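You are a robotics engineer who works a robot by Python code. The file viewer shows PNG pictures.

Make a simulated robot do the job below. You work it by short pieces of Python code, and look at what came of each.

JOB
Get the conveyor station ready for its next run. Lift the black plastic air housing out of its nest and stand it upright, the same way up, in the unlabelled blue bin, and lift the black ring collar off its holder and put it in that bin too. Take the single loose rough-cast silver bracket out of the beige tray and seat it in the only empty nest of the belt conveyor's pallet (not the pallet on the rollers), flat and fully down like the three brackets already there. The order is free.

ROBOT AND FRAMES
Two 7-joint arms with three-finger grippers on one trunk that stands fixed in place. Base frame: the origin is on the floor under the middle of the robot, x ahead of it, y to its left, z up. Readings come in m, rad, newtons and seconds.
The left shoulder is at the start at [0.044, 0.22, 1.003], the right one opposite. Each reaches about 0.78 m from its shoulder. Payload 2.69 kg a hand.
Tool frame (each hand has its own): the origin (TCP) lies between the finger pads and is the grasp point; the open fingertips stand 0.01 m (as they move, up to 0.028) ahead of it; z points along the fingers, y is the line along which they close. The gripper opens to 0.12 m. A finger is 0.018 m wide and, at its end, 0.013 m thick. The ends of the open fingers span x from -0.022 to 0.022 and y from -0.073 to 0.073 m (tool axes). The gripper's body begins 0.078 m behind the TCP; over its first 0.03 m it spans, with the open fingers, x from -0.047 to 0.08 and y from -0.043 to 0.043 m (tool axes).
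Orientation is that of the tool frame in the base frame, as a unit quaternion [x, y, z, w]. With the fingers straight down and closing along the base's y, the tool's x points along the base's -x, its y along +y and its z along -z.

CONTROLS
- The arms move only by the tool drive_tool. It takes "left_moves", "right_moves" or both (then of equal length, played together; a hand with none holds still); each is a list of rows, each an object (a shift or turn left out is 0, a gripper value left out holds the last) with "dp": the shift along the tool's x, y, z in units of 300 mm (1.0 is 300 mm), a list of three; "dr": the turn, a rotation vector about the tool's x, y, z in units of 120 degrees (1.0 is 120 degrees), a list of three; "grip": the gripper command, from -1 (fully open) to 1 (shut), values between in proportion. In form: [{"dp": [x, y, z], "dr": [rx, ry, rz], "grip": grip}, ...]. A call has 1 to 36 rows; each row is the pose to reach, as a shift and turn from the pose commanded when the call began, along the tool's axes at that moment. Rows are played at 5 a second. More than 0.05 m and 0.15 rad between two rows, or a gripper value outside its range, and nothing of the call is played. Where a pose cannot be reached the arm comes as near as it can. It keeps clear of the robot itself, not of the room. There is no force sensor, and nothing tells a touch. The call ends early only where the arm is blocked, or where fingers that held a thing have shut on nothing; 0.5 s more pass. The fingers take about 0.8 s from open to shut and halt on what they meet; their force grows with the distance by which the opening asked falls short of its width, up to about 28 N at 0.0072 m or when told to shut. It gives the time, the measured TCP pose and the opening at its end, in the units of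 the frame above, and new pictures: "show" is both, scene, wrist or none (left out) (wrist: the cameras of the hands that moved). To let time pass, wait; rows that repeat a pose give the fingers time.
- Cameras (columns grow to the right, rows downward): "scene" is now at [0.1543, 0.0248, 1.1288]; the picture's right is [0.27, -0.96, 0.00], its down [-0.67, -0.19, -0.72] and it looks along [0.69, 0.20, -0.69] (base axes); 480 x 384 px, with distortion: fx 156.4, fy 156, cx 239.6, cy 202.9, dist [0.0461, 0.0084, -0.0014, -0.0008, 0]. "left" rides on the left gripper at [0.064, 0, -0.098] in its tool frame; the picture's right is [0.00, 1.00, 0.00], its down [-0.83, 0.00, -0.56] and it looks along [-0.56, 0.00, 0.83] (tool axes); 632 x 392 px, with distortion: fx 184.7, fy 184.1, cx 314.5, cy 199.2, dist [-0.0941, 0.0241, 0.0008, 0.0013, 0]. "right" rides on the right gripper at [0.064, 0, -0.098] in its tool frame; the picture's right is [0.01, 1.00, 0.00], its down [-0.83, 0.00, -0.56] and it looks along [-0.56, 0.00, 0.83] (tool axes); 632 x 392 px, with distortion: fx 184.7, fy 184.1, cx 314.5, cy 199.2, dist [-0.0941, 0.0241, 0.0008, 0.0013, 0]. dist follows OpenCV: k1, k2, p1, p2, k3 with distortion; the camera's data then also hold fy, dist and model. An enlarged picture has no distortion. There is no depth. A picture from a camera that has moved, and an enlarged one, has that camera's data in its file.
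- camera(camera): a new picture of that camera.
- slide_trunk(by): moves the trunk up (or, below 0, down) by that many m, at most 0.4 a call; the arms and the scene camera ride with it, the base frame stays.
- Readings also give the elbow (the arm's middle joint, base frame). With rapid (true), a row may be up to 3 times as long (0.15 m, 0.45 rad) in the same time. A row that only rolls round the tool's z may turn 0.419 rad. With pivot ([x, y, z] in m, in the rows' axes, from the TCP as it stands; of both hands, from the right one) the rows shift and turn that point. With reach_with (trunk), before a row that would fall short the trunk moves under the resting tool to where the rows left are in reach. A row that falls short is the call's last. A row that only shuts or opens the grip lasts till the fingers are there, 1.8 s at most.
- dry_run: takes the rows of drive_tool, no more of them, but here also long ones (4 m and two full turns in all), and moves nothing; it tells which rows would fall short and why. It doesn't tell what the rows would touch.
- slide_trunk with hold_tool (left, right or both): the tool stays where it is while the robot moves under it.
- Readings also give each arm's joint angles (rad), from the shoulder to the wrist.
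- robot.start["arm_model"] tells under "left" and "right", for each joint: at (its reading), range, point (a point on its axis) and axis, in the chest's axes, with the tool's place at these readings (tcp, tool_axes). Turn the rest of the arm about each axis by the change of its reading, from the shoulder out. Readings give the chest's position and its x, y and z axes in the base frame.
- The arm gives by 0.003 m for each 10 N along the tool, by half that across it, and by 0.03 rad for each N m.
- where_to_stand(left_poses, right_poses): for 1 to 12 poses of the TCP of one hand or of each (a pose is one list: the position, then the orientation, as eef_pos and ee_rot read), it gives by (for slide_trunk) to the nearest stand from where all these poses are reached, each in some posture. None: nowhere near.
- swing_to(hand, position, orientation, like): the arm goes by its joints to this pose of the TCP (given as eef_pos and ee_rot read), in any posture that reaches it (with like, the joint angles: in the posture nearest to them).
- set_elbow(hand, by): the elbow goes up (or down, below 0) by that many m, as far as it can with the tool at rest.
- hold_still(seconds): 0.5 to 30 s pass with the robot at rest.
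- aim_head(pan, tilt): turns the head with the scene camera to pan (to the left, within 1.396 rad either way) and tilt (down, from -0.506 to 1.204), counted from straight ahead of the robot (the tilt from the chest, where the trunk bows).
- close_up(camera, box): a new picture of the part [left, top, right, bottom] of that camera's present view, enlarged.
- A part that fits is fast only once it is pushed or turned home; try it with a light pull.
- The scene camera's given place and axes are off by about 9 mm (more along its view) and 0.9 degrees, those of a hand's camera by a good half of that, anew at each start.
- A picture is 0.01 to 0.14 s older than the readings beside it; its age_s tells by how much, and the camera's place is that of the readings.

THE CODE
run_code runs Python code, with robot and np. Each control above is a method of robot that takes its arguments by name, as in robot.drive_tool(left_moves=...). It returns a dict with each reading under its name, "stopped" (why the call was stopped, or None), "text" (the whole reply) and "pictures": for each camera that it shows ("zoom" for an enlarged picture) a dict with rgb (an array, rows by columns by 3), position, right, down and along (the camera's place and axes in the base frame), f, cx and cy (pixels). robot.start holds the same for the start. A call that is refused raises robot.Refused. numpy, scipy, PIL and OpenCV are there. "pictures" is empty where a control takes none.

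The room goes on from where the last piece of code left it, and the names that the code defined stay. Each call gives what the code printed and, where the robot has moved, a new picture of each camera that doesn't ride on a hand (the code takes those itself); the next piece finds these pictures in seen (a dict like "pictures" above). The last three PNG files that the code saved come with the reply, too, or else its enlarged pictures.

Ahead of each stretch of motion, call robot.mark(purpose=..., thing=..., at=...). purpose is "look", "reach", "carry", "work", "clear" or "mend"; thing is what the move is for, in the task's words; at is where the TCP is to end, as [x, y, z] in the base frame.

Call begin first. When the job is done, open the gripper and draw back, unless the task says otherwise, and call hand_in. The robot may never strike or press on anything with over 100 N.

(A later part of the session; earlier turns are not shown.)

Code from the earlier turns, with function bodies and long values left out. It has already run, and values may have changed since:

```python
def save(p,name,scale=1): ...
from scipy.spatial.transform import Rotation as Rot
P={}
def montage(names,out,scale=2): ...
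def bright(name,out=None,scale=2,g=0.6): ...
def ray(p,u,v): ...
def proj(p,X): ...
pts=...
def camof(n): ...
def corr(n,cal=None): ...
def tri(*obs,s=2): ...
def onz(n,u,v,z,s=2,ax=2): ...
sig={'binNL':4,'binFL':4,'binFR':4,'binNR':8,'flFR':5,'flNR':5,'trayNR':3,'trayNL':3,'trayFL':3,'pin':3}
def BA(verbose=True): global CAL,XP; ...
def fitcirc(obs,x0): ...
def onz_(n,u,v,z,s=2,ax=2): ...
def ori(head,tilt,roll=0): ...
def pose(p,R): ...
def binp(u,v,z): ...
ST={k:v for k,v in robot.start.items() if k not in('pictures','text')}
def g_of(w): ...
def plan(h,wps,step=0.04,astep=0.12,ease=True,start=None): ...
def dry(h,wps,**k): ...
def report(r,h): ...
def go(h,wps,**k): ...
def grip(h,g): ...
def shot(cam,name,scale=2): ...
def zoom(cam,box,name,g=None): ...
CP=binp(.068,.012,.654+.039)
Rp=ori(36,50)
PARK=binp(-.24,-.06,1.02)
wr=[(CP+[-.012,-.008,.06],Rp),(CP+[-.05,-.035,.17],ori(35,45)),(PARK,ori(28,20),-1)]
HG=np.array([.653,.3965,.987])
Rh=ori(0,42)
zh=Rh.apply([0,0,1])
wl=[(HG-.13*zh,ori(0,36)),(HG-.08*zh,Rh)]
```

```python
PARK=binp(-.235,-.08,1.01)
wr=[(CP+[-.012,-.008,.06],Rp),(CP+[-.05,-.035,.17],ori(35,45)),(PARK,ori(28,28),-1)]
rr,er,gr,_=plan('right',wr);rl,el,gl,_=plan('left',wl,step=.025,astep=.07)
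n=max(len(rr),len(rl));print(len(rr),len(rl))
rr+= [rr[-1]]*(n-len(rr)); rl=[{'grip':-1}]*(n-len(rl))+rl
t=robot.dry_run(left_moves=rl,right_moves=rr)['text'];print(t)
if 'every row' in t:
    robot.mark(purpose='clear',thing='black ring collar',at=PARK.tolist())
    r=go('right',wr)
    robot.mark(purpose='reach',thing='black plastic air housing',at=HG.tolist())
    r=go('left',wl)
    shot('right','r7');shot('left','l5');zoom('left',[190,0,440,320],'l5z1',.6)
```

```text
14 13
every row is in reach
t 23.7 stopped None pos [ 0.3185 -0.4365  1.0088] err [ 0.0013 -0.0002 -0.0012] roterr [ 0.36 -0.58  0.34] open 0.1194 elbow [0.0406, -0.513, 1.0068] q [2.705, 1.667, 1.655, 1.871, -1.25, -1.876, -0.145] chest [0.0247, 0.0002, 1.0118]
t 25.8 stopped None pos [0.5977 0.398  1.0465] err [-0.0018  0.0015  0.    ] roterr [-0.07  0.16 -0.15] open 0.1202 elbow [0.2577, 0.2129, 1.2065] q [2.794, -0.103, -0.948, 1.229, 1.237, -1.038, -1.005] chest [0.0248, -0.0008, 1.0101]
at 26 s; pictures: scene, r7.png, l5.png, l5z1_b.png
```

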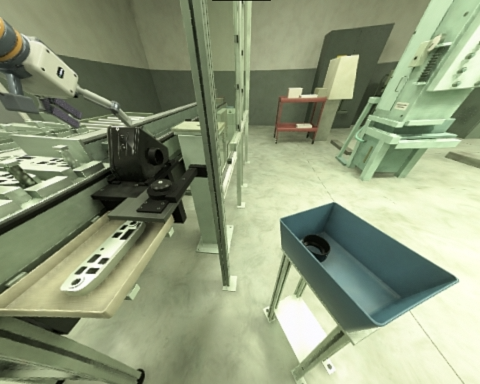

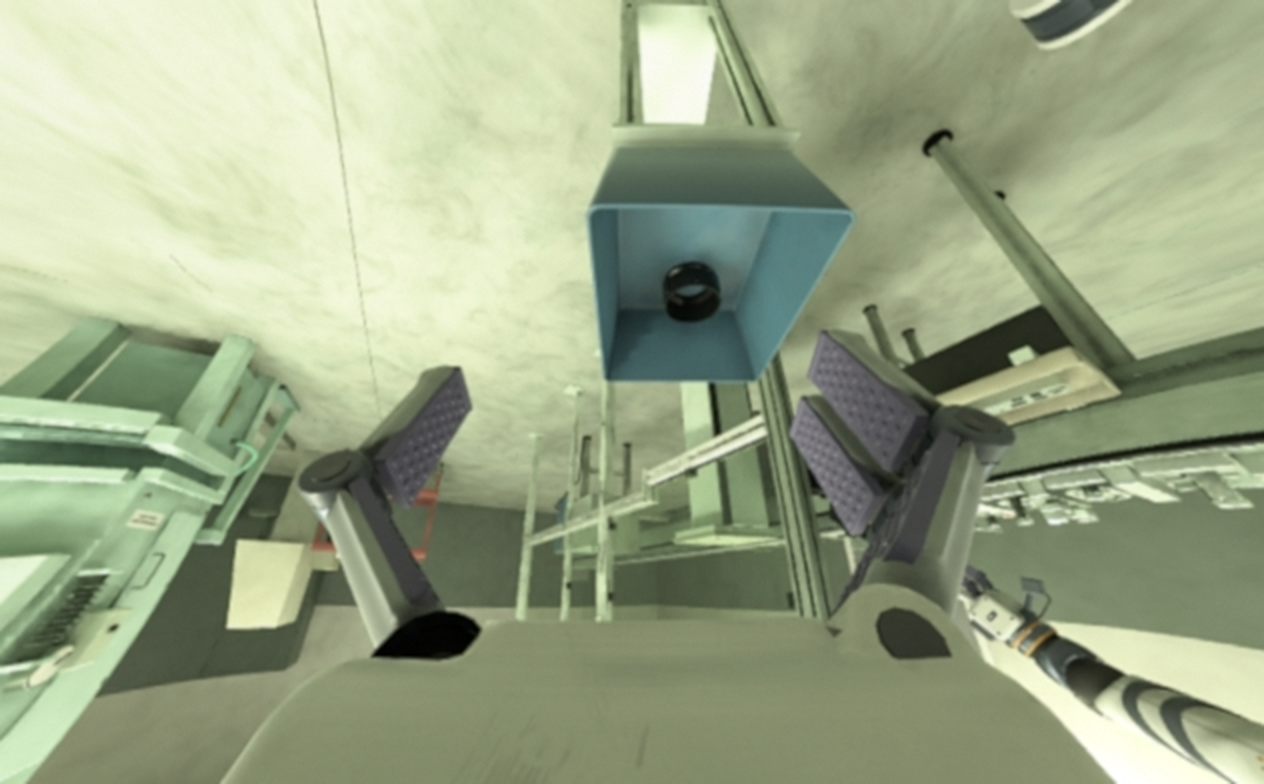

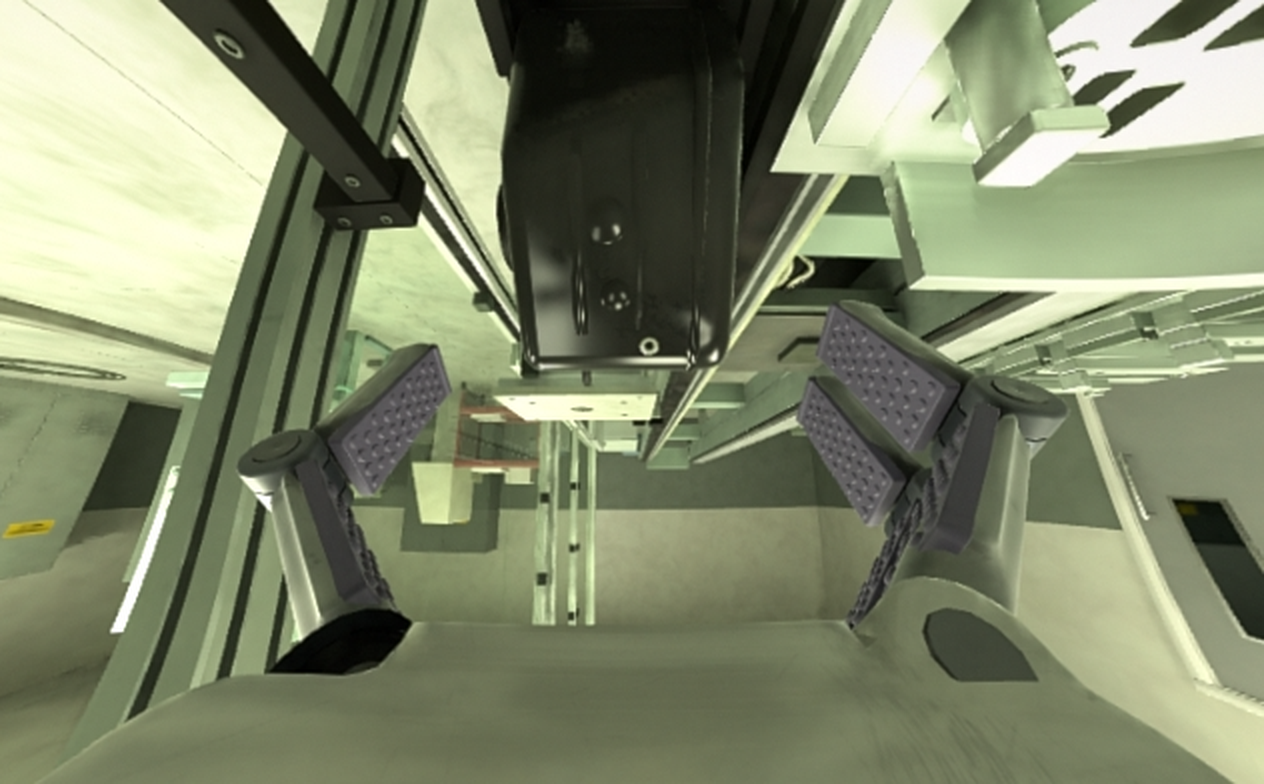

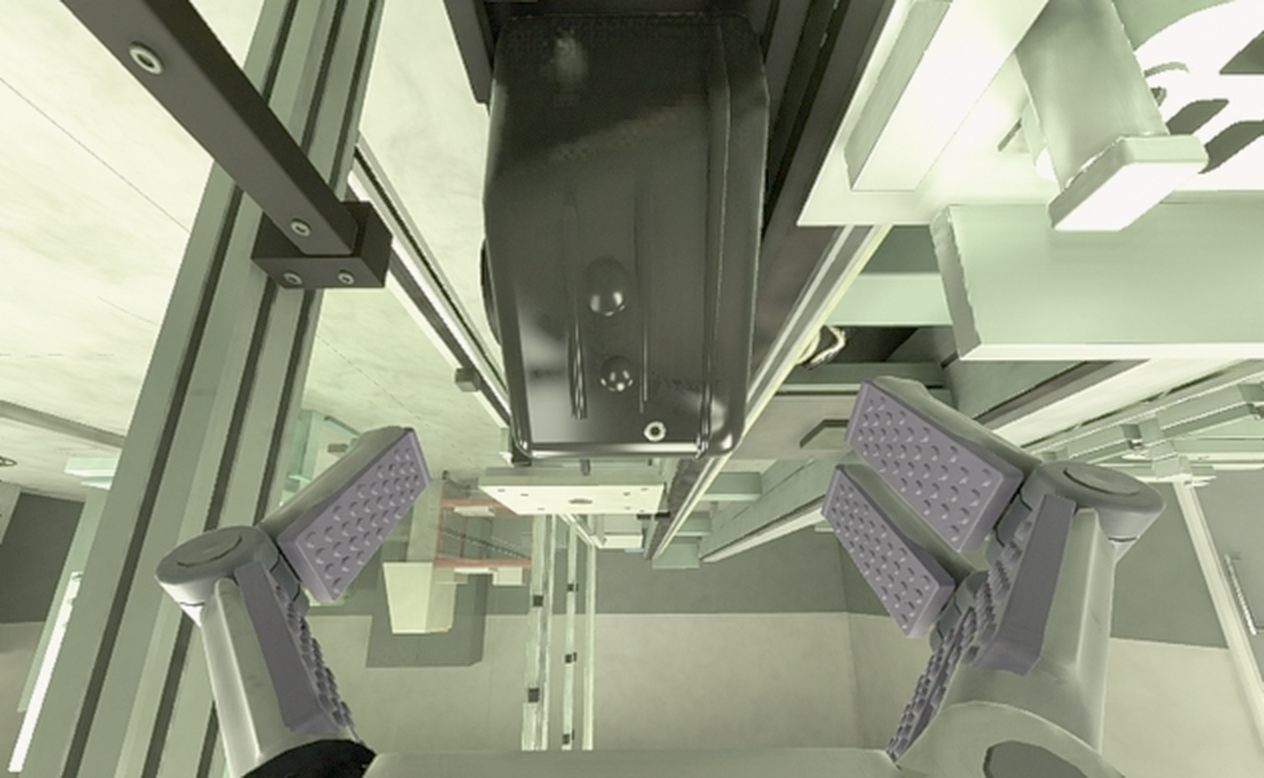

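```python
pts['scrI']+=[('l5z1',143,60)];pts['scrF']+=[('l5z1',299,229)];pts['scrG']+=[('l5z1',345,278)];pts['ring']+=[('l5z1',655,431)]
zoom('right',[280,50,440,200],'r7z1',.8)
BA(False)
def toolpts(n,L,h='left'):
    s=P[n]['state'];return np.array(s[h+'_eef_pos'])+Rot.from_quat(s[h+'_ee_rot']).apply(L)
def pj(n,X,s=2): return (proj(corr(n),X)+.5)*s-.5
print(pj('l5z1',toolpts('l5z1',[[.009,-.06,.01],[-.009,-.06,.01],[.022,.06,.01],[.004,.06,.01],[-.004,.06,.01],[-.022,.06,.01]])).round())
print(XP['ring'])
for u,v in [(511,430),(744,425)]: print(onz('l5z1',u,v,.648,ax=0))
for u,v in [(484,200),(762,200)]: print(onz('l5z1',u,v,.603,ax=0))
zoom('scene',[95,112,190,195],'s5z1',.55)
```

```text
cost 22.472812820197305 217
[[ 0.0036  0.0011  0.0196 -0.001  -0.0006  0.0067]
 [-0.      0.0041  0.0062 -0.0033  0.0018  0.0012]
 [-0.0046 -0.0027 -0.0046 -0.0039  0.0027  0.0075]]
[[0.0007 0.001  0.0006 0.0015 0.0018 0.0013]
 [0.0015 0.0012 0.0007 0.0018 0.0017 0.0016]
 [0.0011 0.0011 0.0011 0.0025 0.0028 0.0022]]
[[411. 427.]
 [429. 482.]
 [858. 379.]
 [838. 441.]
 [831. 465.]
 [816. 514.]]
[0.64614615 0.40830169 1.01524442]
[0.648  0.3498 1.0131]
[0.648  0.4451 1.0115]
[0.603  0.3493 0.9478]
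[0.603  0.4439 0.9485]
at 26 s; pictures: r7z1_b.png, s5z1_b.png
```

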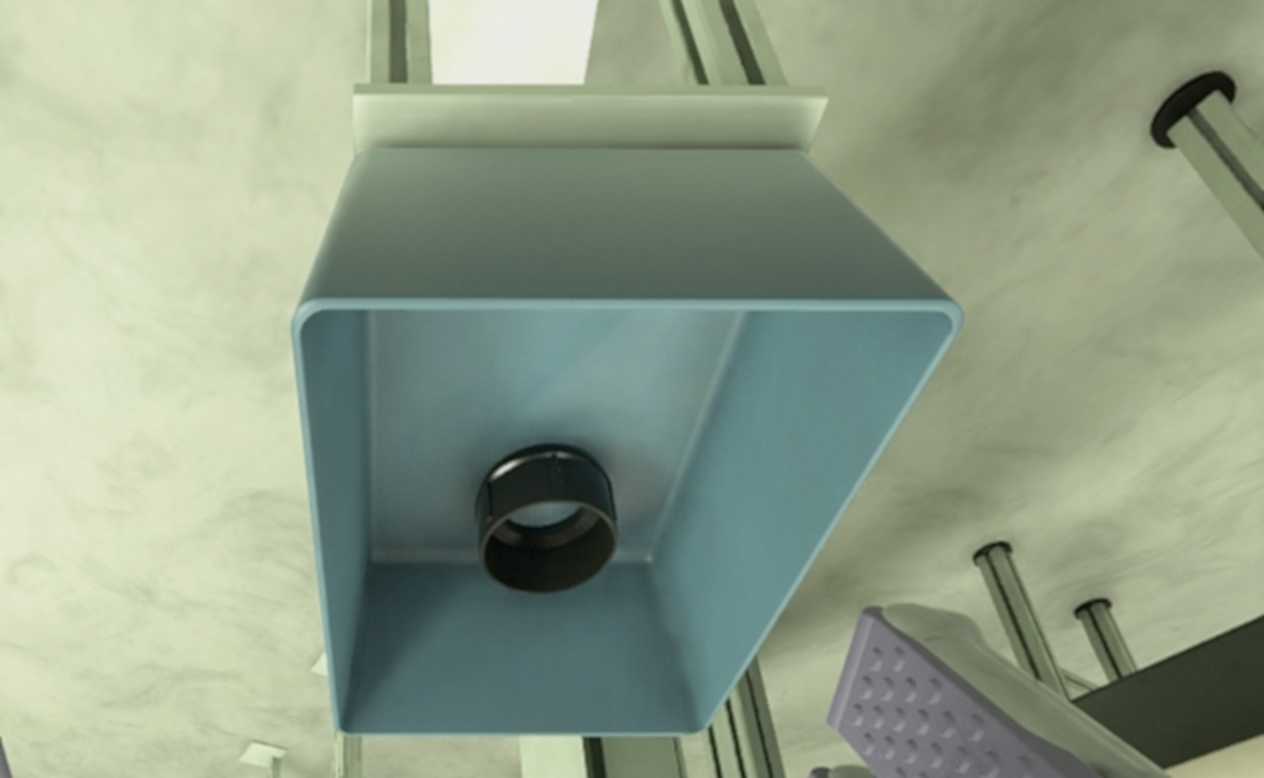

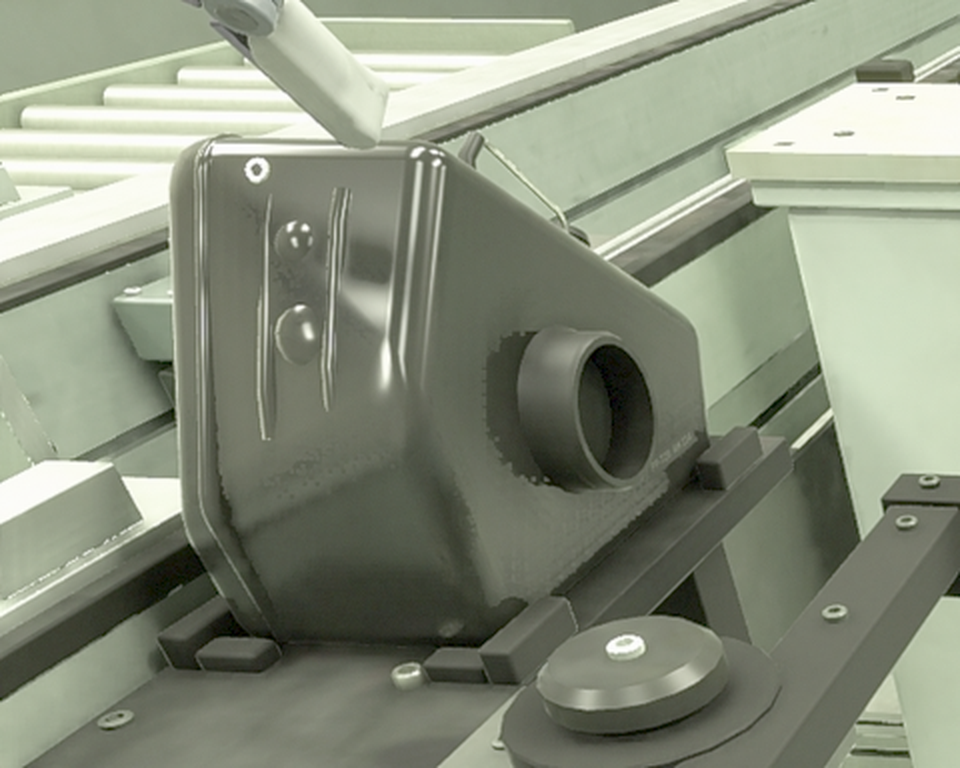

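```python
HG=np.array([.655,.3968,.9865])
r=go('left',[(HG,Rh)],step=.025)
shot('left','l6')
r=grip('left',1)
shot('left','l7');zoom('scene',[40,80,190,200],'s6z1',.6)
HG_state=dict(ST)
```

```text
t 27.3 stopped None pos [0.6531 0.3981 0.9883] err [-0.0019  0.0013  0.0018] roterr [0.11 0.16 0.04] open 0.1202 elbow [0.29, 0.2361, 1.1601] q [2.597, -0.019, -0.888, 1.007, 1.255, -0.944, -0.922] chest [0.0249, -0.0008, 1.0101]
t 28.6 stopped None pos [0.6533 0.3978 0.9882] err [-0.0017  0.001   0.0017] roterr [0.11 0.16 0.04] open 0.0999 elbow [0.29, 0.2361, 1.1601] q [2.597, -0.021, -0.887, 1.011, 1.257, -0.941, -0.925] chest [0.025, -0.0008, 1.0101]
at 29 s; pictures: scene, l6.png, l7.png, s6z1_b.png
```

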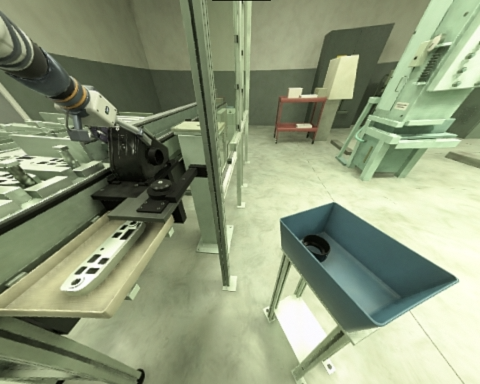

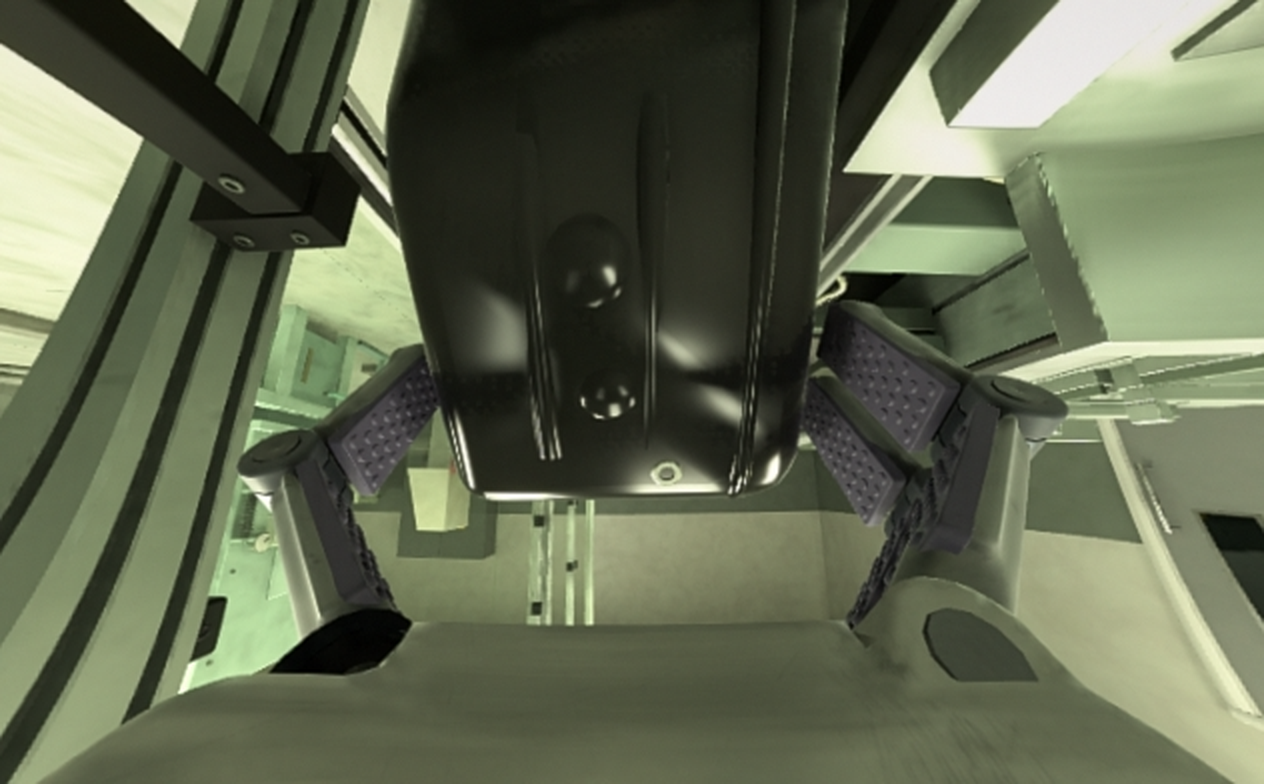

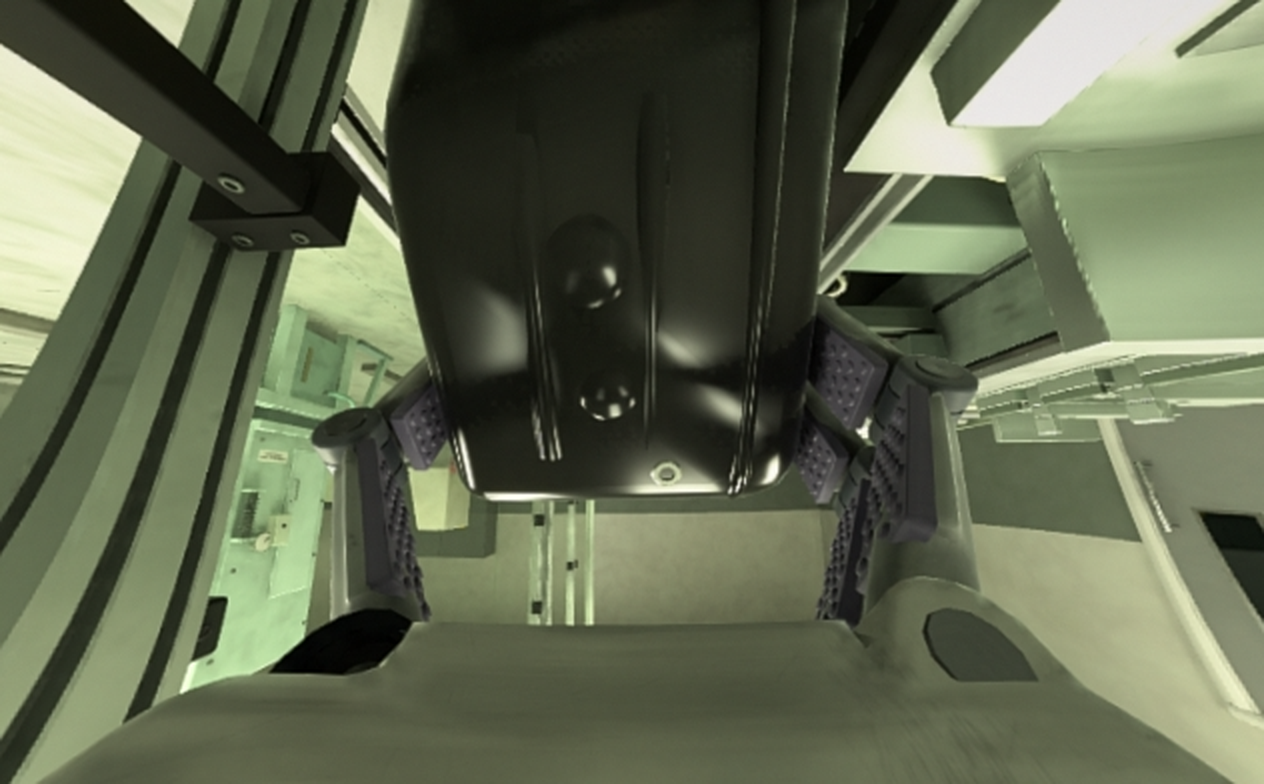

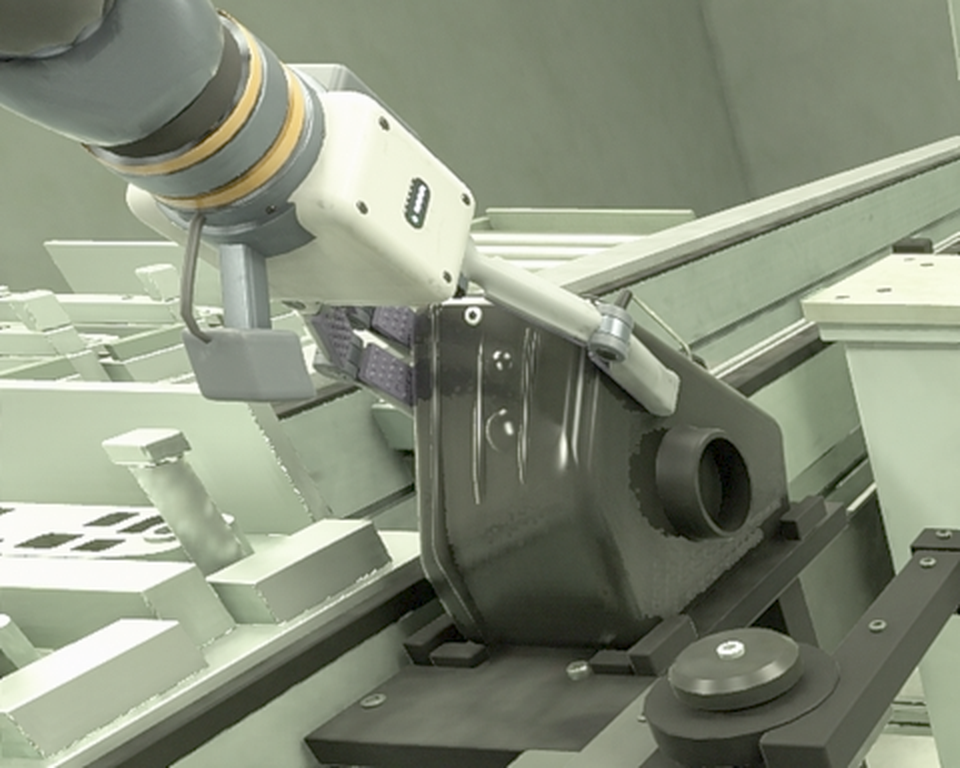

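```python
HP=binp(-.042,.03,.773)
robot.mark(purpose='carry',thing='black plastic air housing',at=HP.tolist())
r=go('left',[(HG+[0,0,.022],Rh),(HG+[-.012,0,.045],Rh)],step=.018)
shot('left','l8');zoom('scene',[60,70,200,195],'s7z1',.6);
```

```text
t 29.9 stopped None pos [0.642  0.3972 1.0314] err [-0.001   0.0004 -0.0001] roterr [0.21 0.16 0.08] open 0.0999 elbow [0.2825, 0.2322, 1.1748] q [2.649, -0.033, -0.958, 0.972, 1.236, -1.042, -0.866] chest [0.0252, -0.0006, 1.0104]
at 30 s; pictures: scene, l8.png, s7z1_b.png
```

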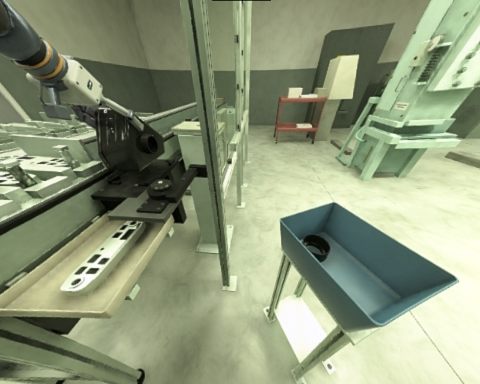

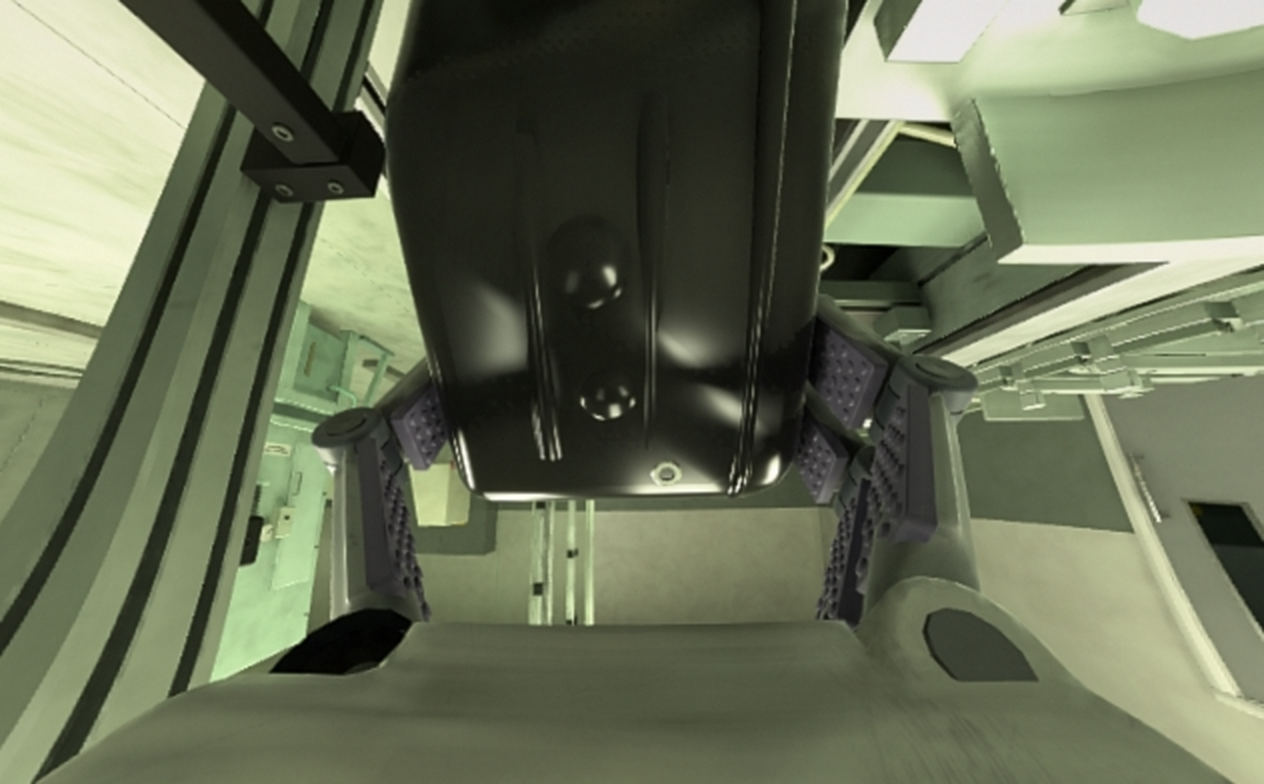

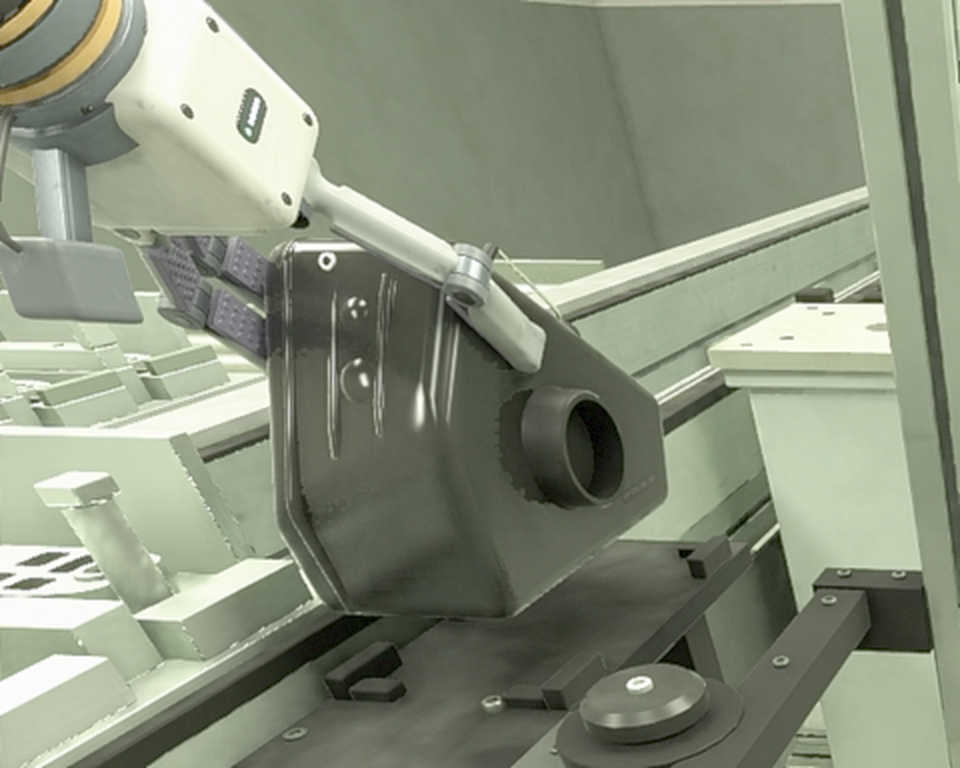

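```python
pts['binNR']+=[('r7z1',303,311)];pts['binNL']+=[('r7z1',953,309)];pts['binFL']+=[('r7z1',702,731)];pts['binFR']+=[('r7z1',340,731)]
pts['standNL']=[('lz6',459,132),('sz5',445,724),('s3z1',455,749),('r7z1',828,97)];sig['standNL']=2.5
pts['flFR']+=[('r7z1',374,556),('r4z1',214,180)];pts['flFL']=[('r7z1',649,558),('r4z1',952,287),('rz1',765,533)];sig['flFL']=5
pts['post']+=[('s5z1',625,643)]
pts['scrF']+=[('l6',231,185),('l8',282,132)];pts['scrG']+=[('l6',300,239),('l8',335,187)];pts['ring']+=[('l6',666,473)]
BA(False)
for k in XP:
    if k[:2] in('bi','fl','st') or k in('scrE','ring'): print(k,XP[k].round(4))
C4=np.array([XP[k] for k in('binNL','binFL','binFR','binNR')]);BC=C4.mean(0)[:2]
d=(C4[1]+C4[2]-C4[0]-C4[3])[:2];U=d/np.linalg.norm(d);V=np.array([-U[1],U[0]]);BA_ang=np.degrees(np.arctan2(U[1],U[0]));print(BC,BA_ang)
def tobin(X): X=np.array(X);return np.r_[(X[:2]-BC)@U,(X[:2]-BC)@V,X[2]].round(4)
for u,v in [(303,350),(336,700),(935,345),(715,700),(600,309),(520,731),(950,345)]: print('rim',tobin(onz('r7z1',u,v,C4[:,2].mean())))
for k in('flFR','flFL','flNR'):print(k,tobin(XP[k]))
print('collar',tobin(onz('r7z1',548,547,.701)))
for n,u,v in [('r1z1',321,556),('s5z1',700,330),('s5z1',708,450),('s5z1',490,625)]: print(onz(n,u,v,.351,ax=1))
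for n,u,v in [('s5z1',180,530),('s5z1',235,615),('s1z1',232,335),('s1z1',218,395)]: print(onz(n,u,v,.441,ax=1))
hd=BA_ang-90;Rb=ori(hd,42);HP=binp(-.042,.03,.773)
wl=[([.56,.37,1.062],ori(-8,42)),([.50,.22,1.062],ori(-28,42)),([.465,0,1.01],ori(-48,42)),(HP+[0,0,.16],Rb)]
dry('left',wl+[(HP,Rb)]);
```

```text
cost 32.63474320999035 255
[[ 0.0035  0.001   0.0193 -0.0002 -0.0012  0.0061]
 [-0.0001  0.0033  0.0058 -0.0057  0.0029  0.0007]
 [-0.0043 -0.0024 -0.0044 -0.0049  0.003   0.0069]]
[[0.0006 0.0009 0.0006 0.0014 0.0013 0.001 ]
 [0.0013 0.0008 0.0006 0.0016 0.0012 0.0012]
 [0.0008 0.001  0.001  0.0021 0.0022 0.002 ]]
ring [0.6454 0.4084 1.0161]
scrE [0.545  0.4553 0.8702]
binNL [ 0.3039 -0.2247  0.7805]
binFL [ 0.5606 -0.0851  0.7799]
binFR [ 0.6701 -0.2876  0.7777]
binNR [ 0.4119 -0.4252  0.7804]
flFR [ 0.6417 -0.2819  0.6507]
flNR [ 0.4211 -0.3968  0.6546]
standNL [ 0.3089 -0.237   0.6441]
flFL [ 0.547  -0.1193  0.6598]
[ 0.48661317 -0.25566824] 28.30040496721581
rim [-0.1296 -0.1154  0.7796]
rim [ 0.1085 -0.1173  0.7796]
rim [-0.1316  0.1155  0.7796]
rim [0.1092 0.1134 0.7796]
rim [-0.1456 -0.0099  0.7796]
rim [ 1.460e-01 -7.000e-04  7.796e-01]
rim [-0.1316  0.121   0.7796]
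flFR [ 0.1241 -0.0966  0.6507]
flFL [0.1178 0.0915 0.6598]
flNR [-0.1246 -0.0932  0.6546]
collar [0.0616 0.0107 0.701 ]
[0.7758 0.351  0.9202]
[0.7796 0.351  0.923 ]
[0.7596 0.351  0.8776]
[0.5951 0.351  0.882 ]
[0.5874 0.441  0.9174]
[0.591  0.441  0.8839]
[0.5887 0.441  0.9067]
[0.5948 0.441  0.872 ]
26 rows
every row is in reach
at 30 s; pictures: scene
```

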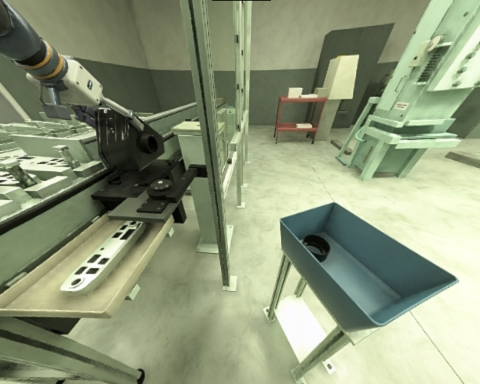

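```python
HP=binp(-.047,.029,.772)
robot.mark(purpose='carry',thing='black plastic air housing',at=HP.tolist())
wl[-1]=(HP+[0,0,.16],Rb)
dry('left',wl+[(HP,Rb)])
r=go('left',wl,step=.035,astep=.1)
shot('right','r9');zoom('right',[270,60,470,260],'r9z1',.6);shot('left','l9');
```

```text
26 rows
every row is in reach
t 36.5 stopped None pos [ 0.4283 -0.2524  0.9302] err [-0.0032  0.     -0.0018] roterr [ 0.09 -0.12 -0.11] open 0.0999 elbow [0.3035, 0.1407, 1.1173] q [2.412, -0.176, 1.395, 1.344, -1.443, -0.771, 0.538] chest [0.0277, -0.0, 1.0089]
at 36 s; pictures: scene, r9.png, r9z1_b.png, l9.png
```

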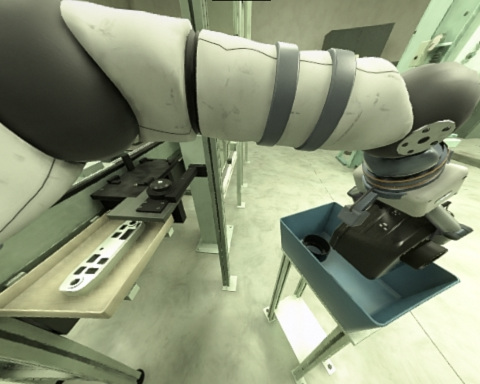

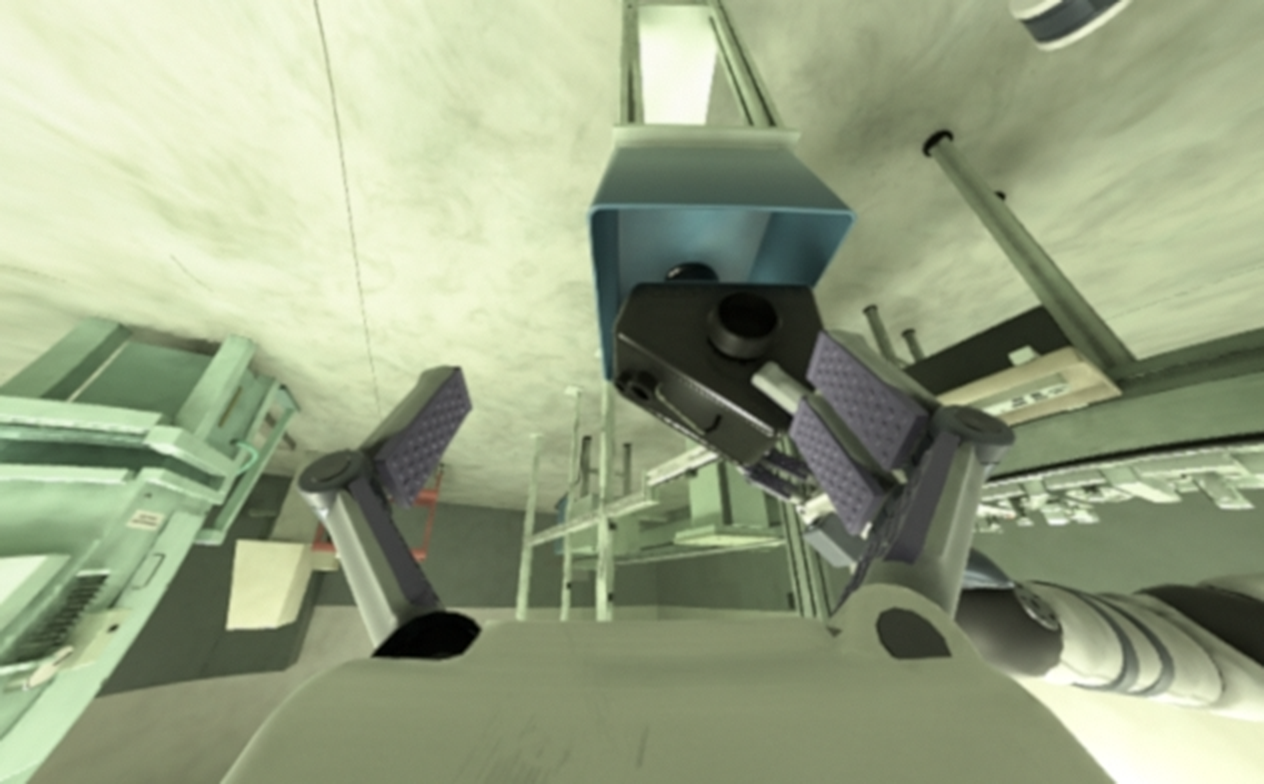

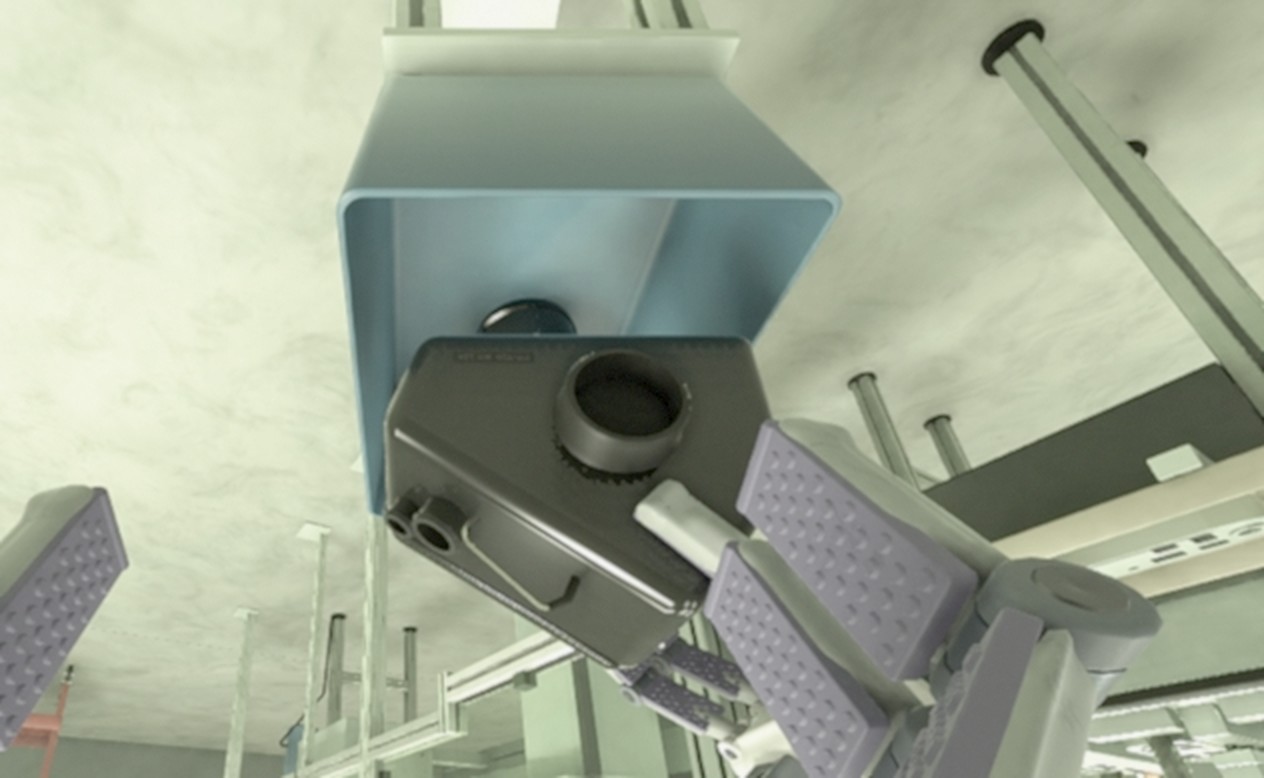

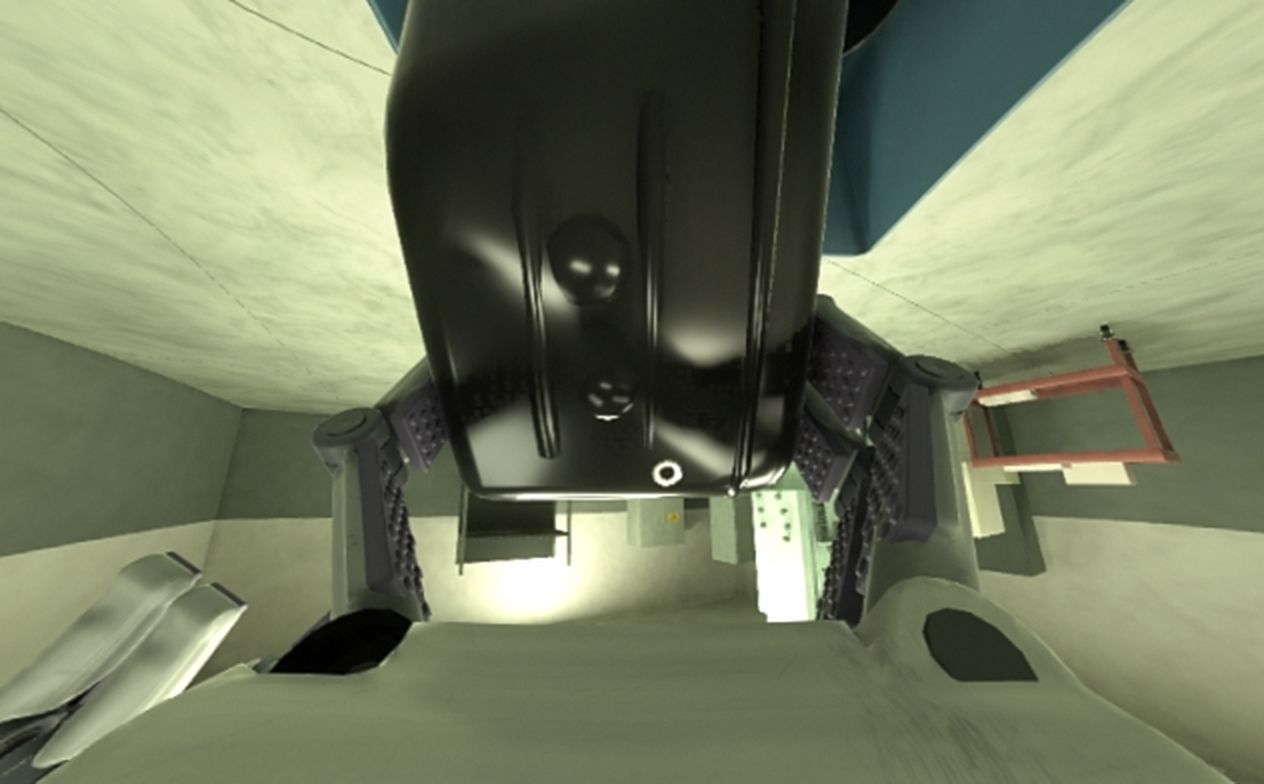

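```python
def onu(n,a,b,u0):
    o,d=ray(corr(n),(a+.5)/2-.5,(b+.5)/2-.5);t=(u0-(o[:2]-BC)@U)/(d[:2]@U);return tobin(o+t*d)
print('tcp',tobin(ST['left_eef_pos']))
for a,b in [(425,340),(750,340),(386,425),(775,420),(580,336)]: print(a,b,onu('r9z1',a,b,-.097))
for u0 in(-.08,-.06,-.04,-.02,0): print(u0,onu('r9z1',387,520,u0),onu('r9z1',412,525,u0))
zoom('scene',[300,150,480,330],'s9z1',.55);zoom('right',[295,130,385,230],'r9z2',.55);
```

```text
tcp [-0.0498  0.0305  0.9302]
425 340 [-0.097  -0.0764  0.8213]
750 340 [-0.097   0.087   0.8215]
386 425 [-0.097  -0.0951  0.8745]
775 420 [-0.097   0.0866  0.8719]
580 336 [-0.097   0.0018  0.8186]
-0.08 [-0.08   -0.0946  0.9156] [-0.08   -0.0832  0.9183]
-0.06 [-0.06   -0.0955  0.9041] [-0.06   -0.0831  0.907 ]
-0.04 [-0.04   -0.0963  0.8926] [-0.04   -0.0831  0.8957]
-0.02 [-0.02   -0.0972  0.8811] [-0.02   -0.0831  0.8843]
0 [-0.     -0.098   0.8696] [-0.     -0.0831  0.873 ]
at 36 s; pictures: s9z1_b.png, r9z2_b.png
```

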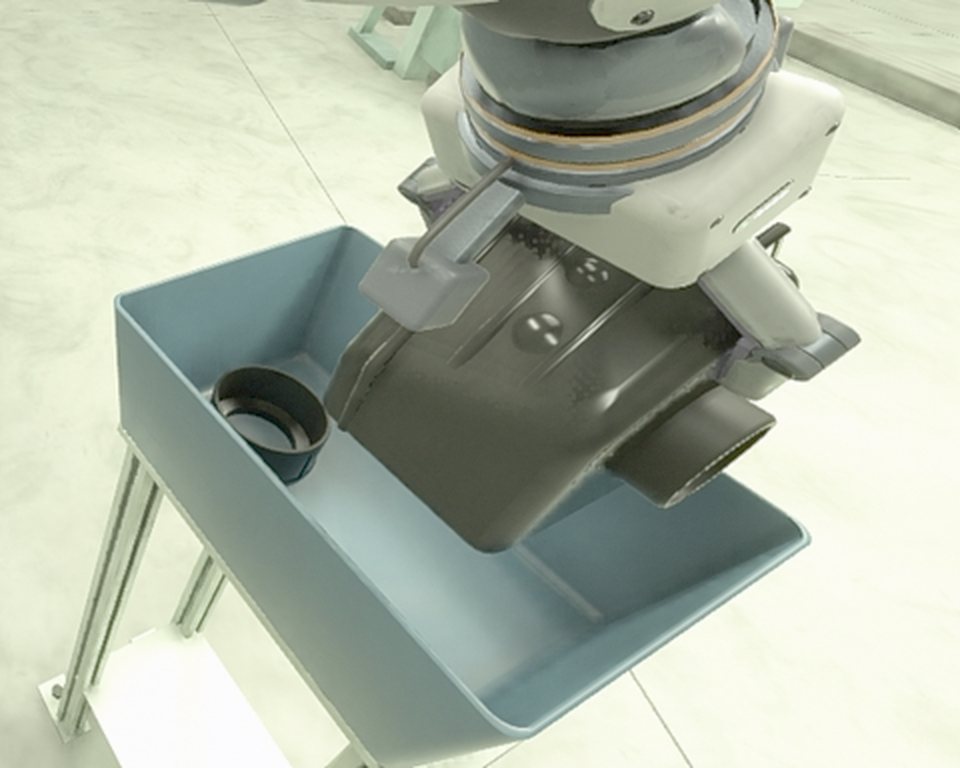

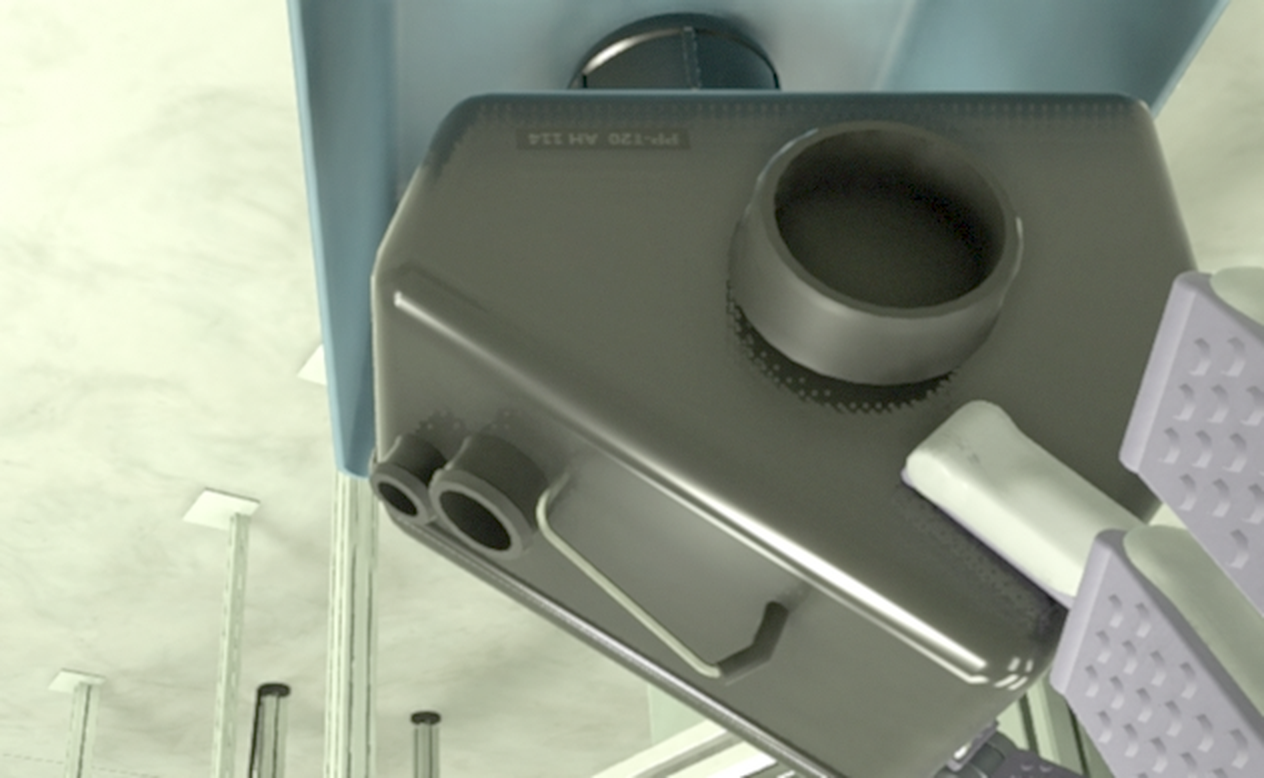

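```python
HP=binp(-.046,.030,.775)
r=go('left',[(HP+[0,0,.04],Rb),(HP,Rb,None,2)],step=.028)
print(tobin(ST['left_eef_pos']))
zoom('right',[280,50,450,220],'r10z1',.6);shot('left','l10');zoom('scene',[270,180,470,345],'s10z1',.6);
```

```text
t 38.7 stopped None pos [ 0.43   -0.249   0.7723] err [-0.0019  0.0021 -0.0027] roterr [ 0.09 -0.12 -0.11] open 0.0999 elbow [0.317, 0.1268, 1.0442] q [2.152, -0.248, 1.117, 1.363, -1.852, -0.522, 0.843] chest [0.0257, -0.0006, 1.0119]
[-0.0467  0.0327  0.7723]
at 39 s; pictures: scene, r10z1_b.png, l10.png, s10z1_b.png
```

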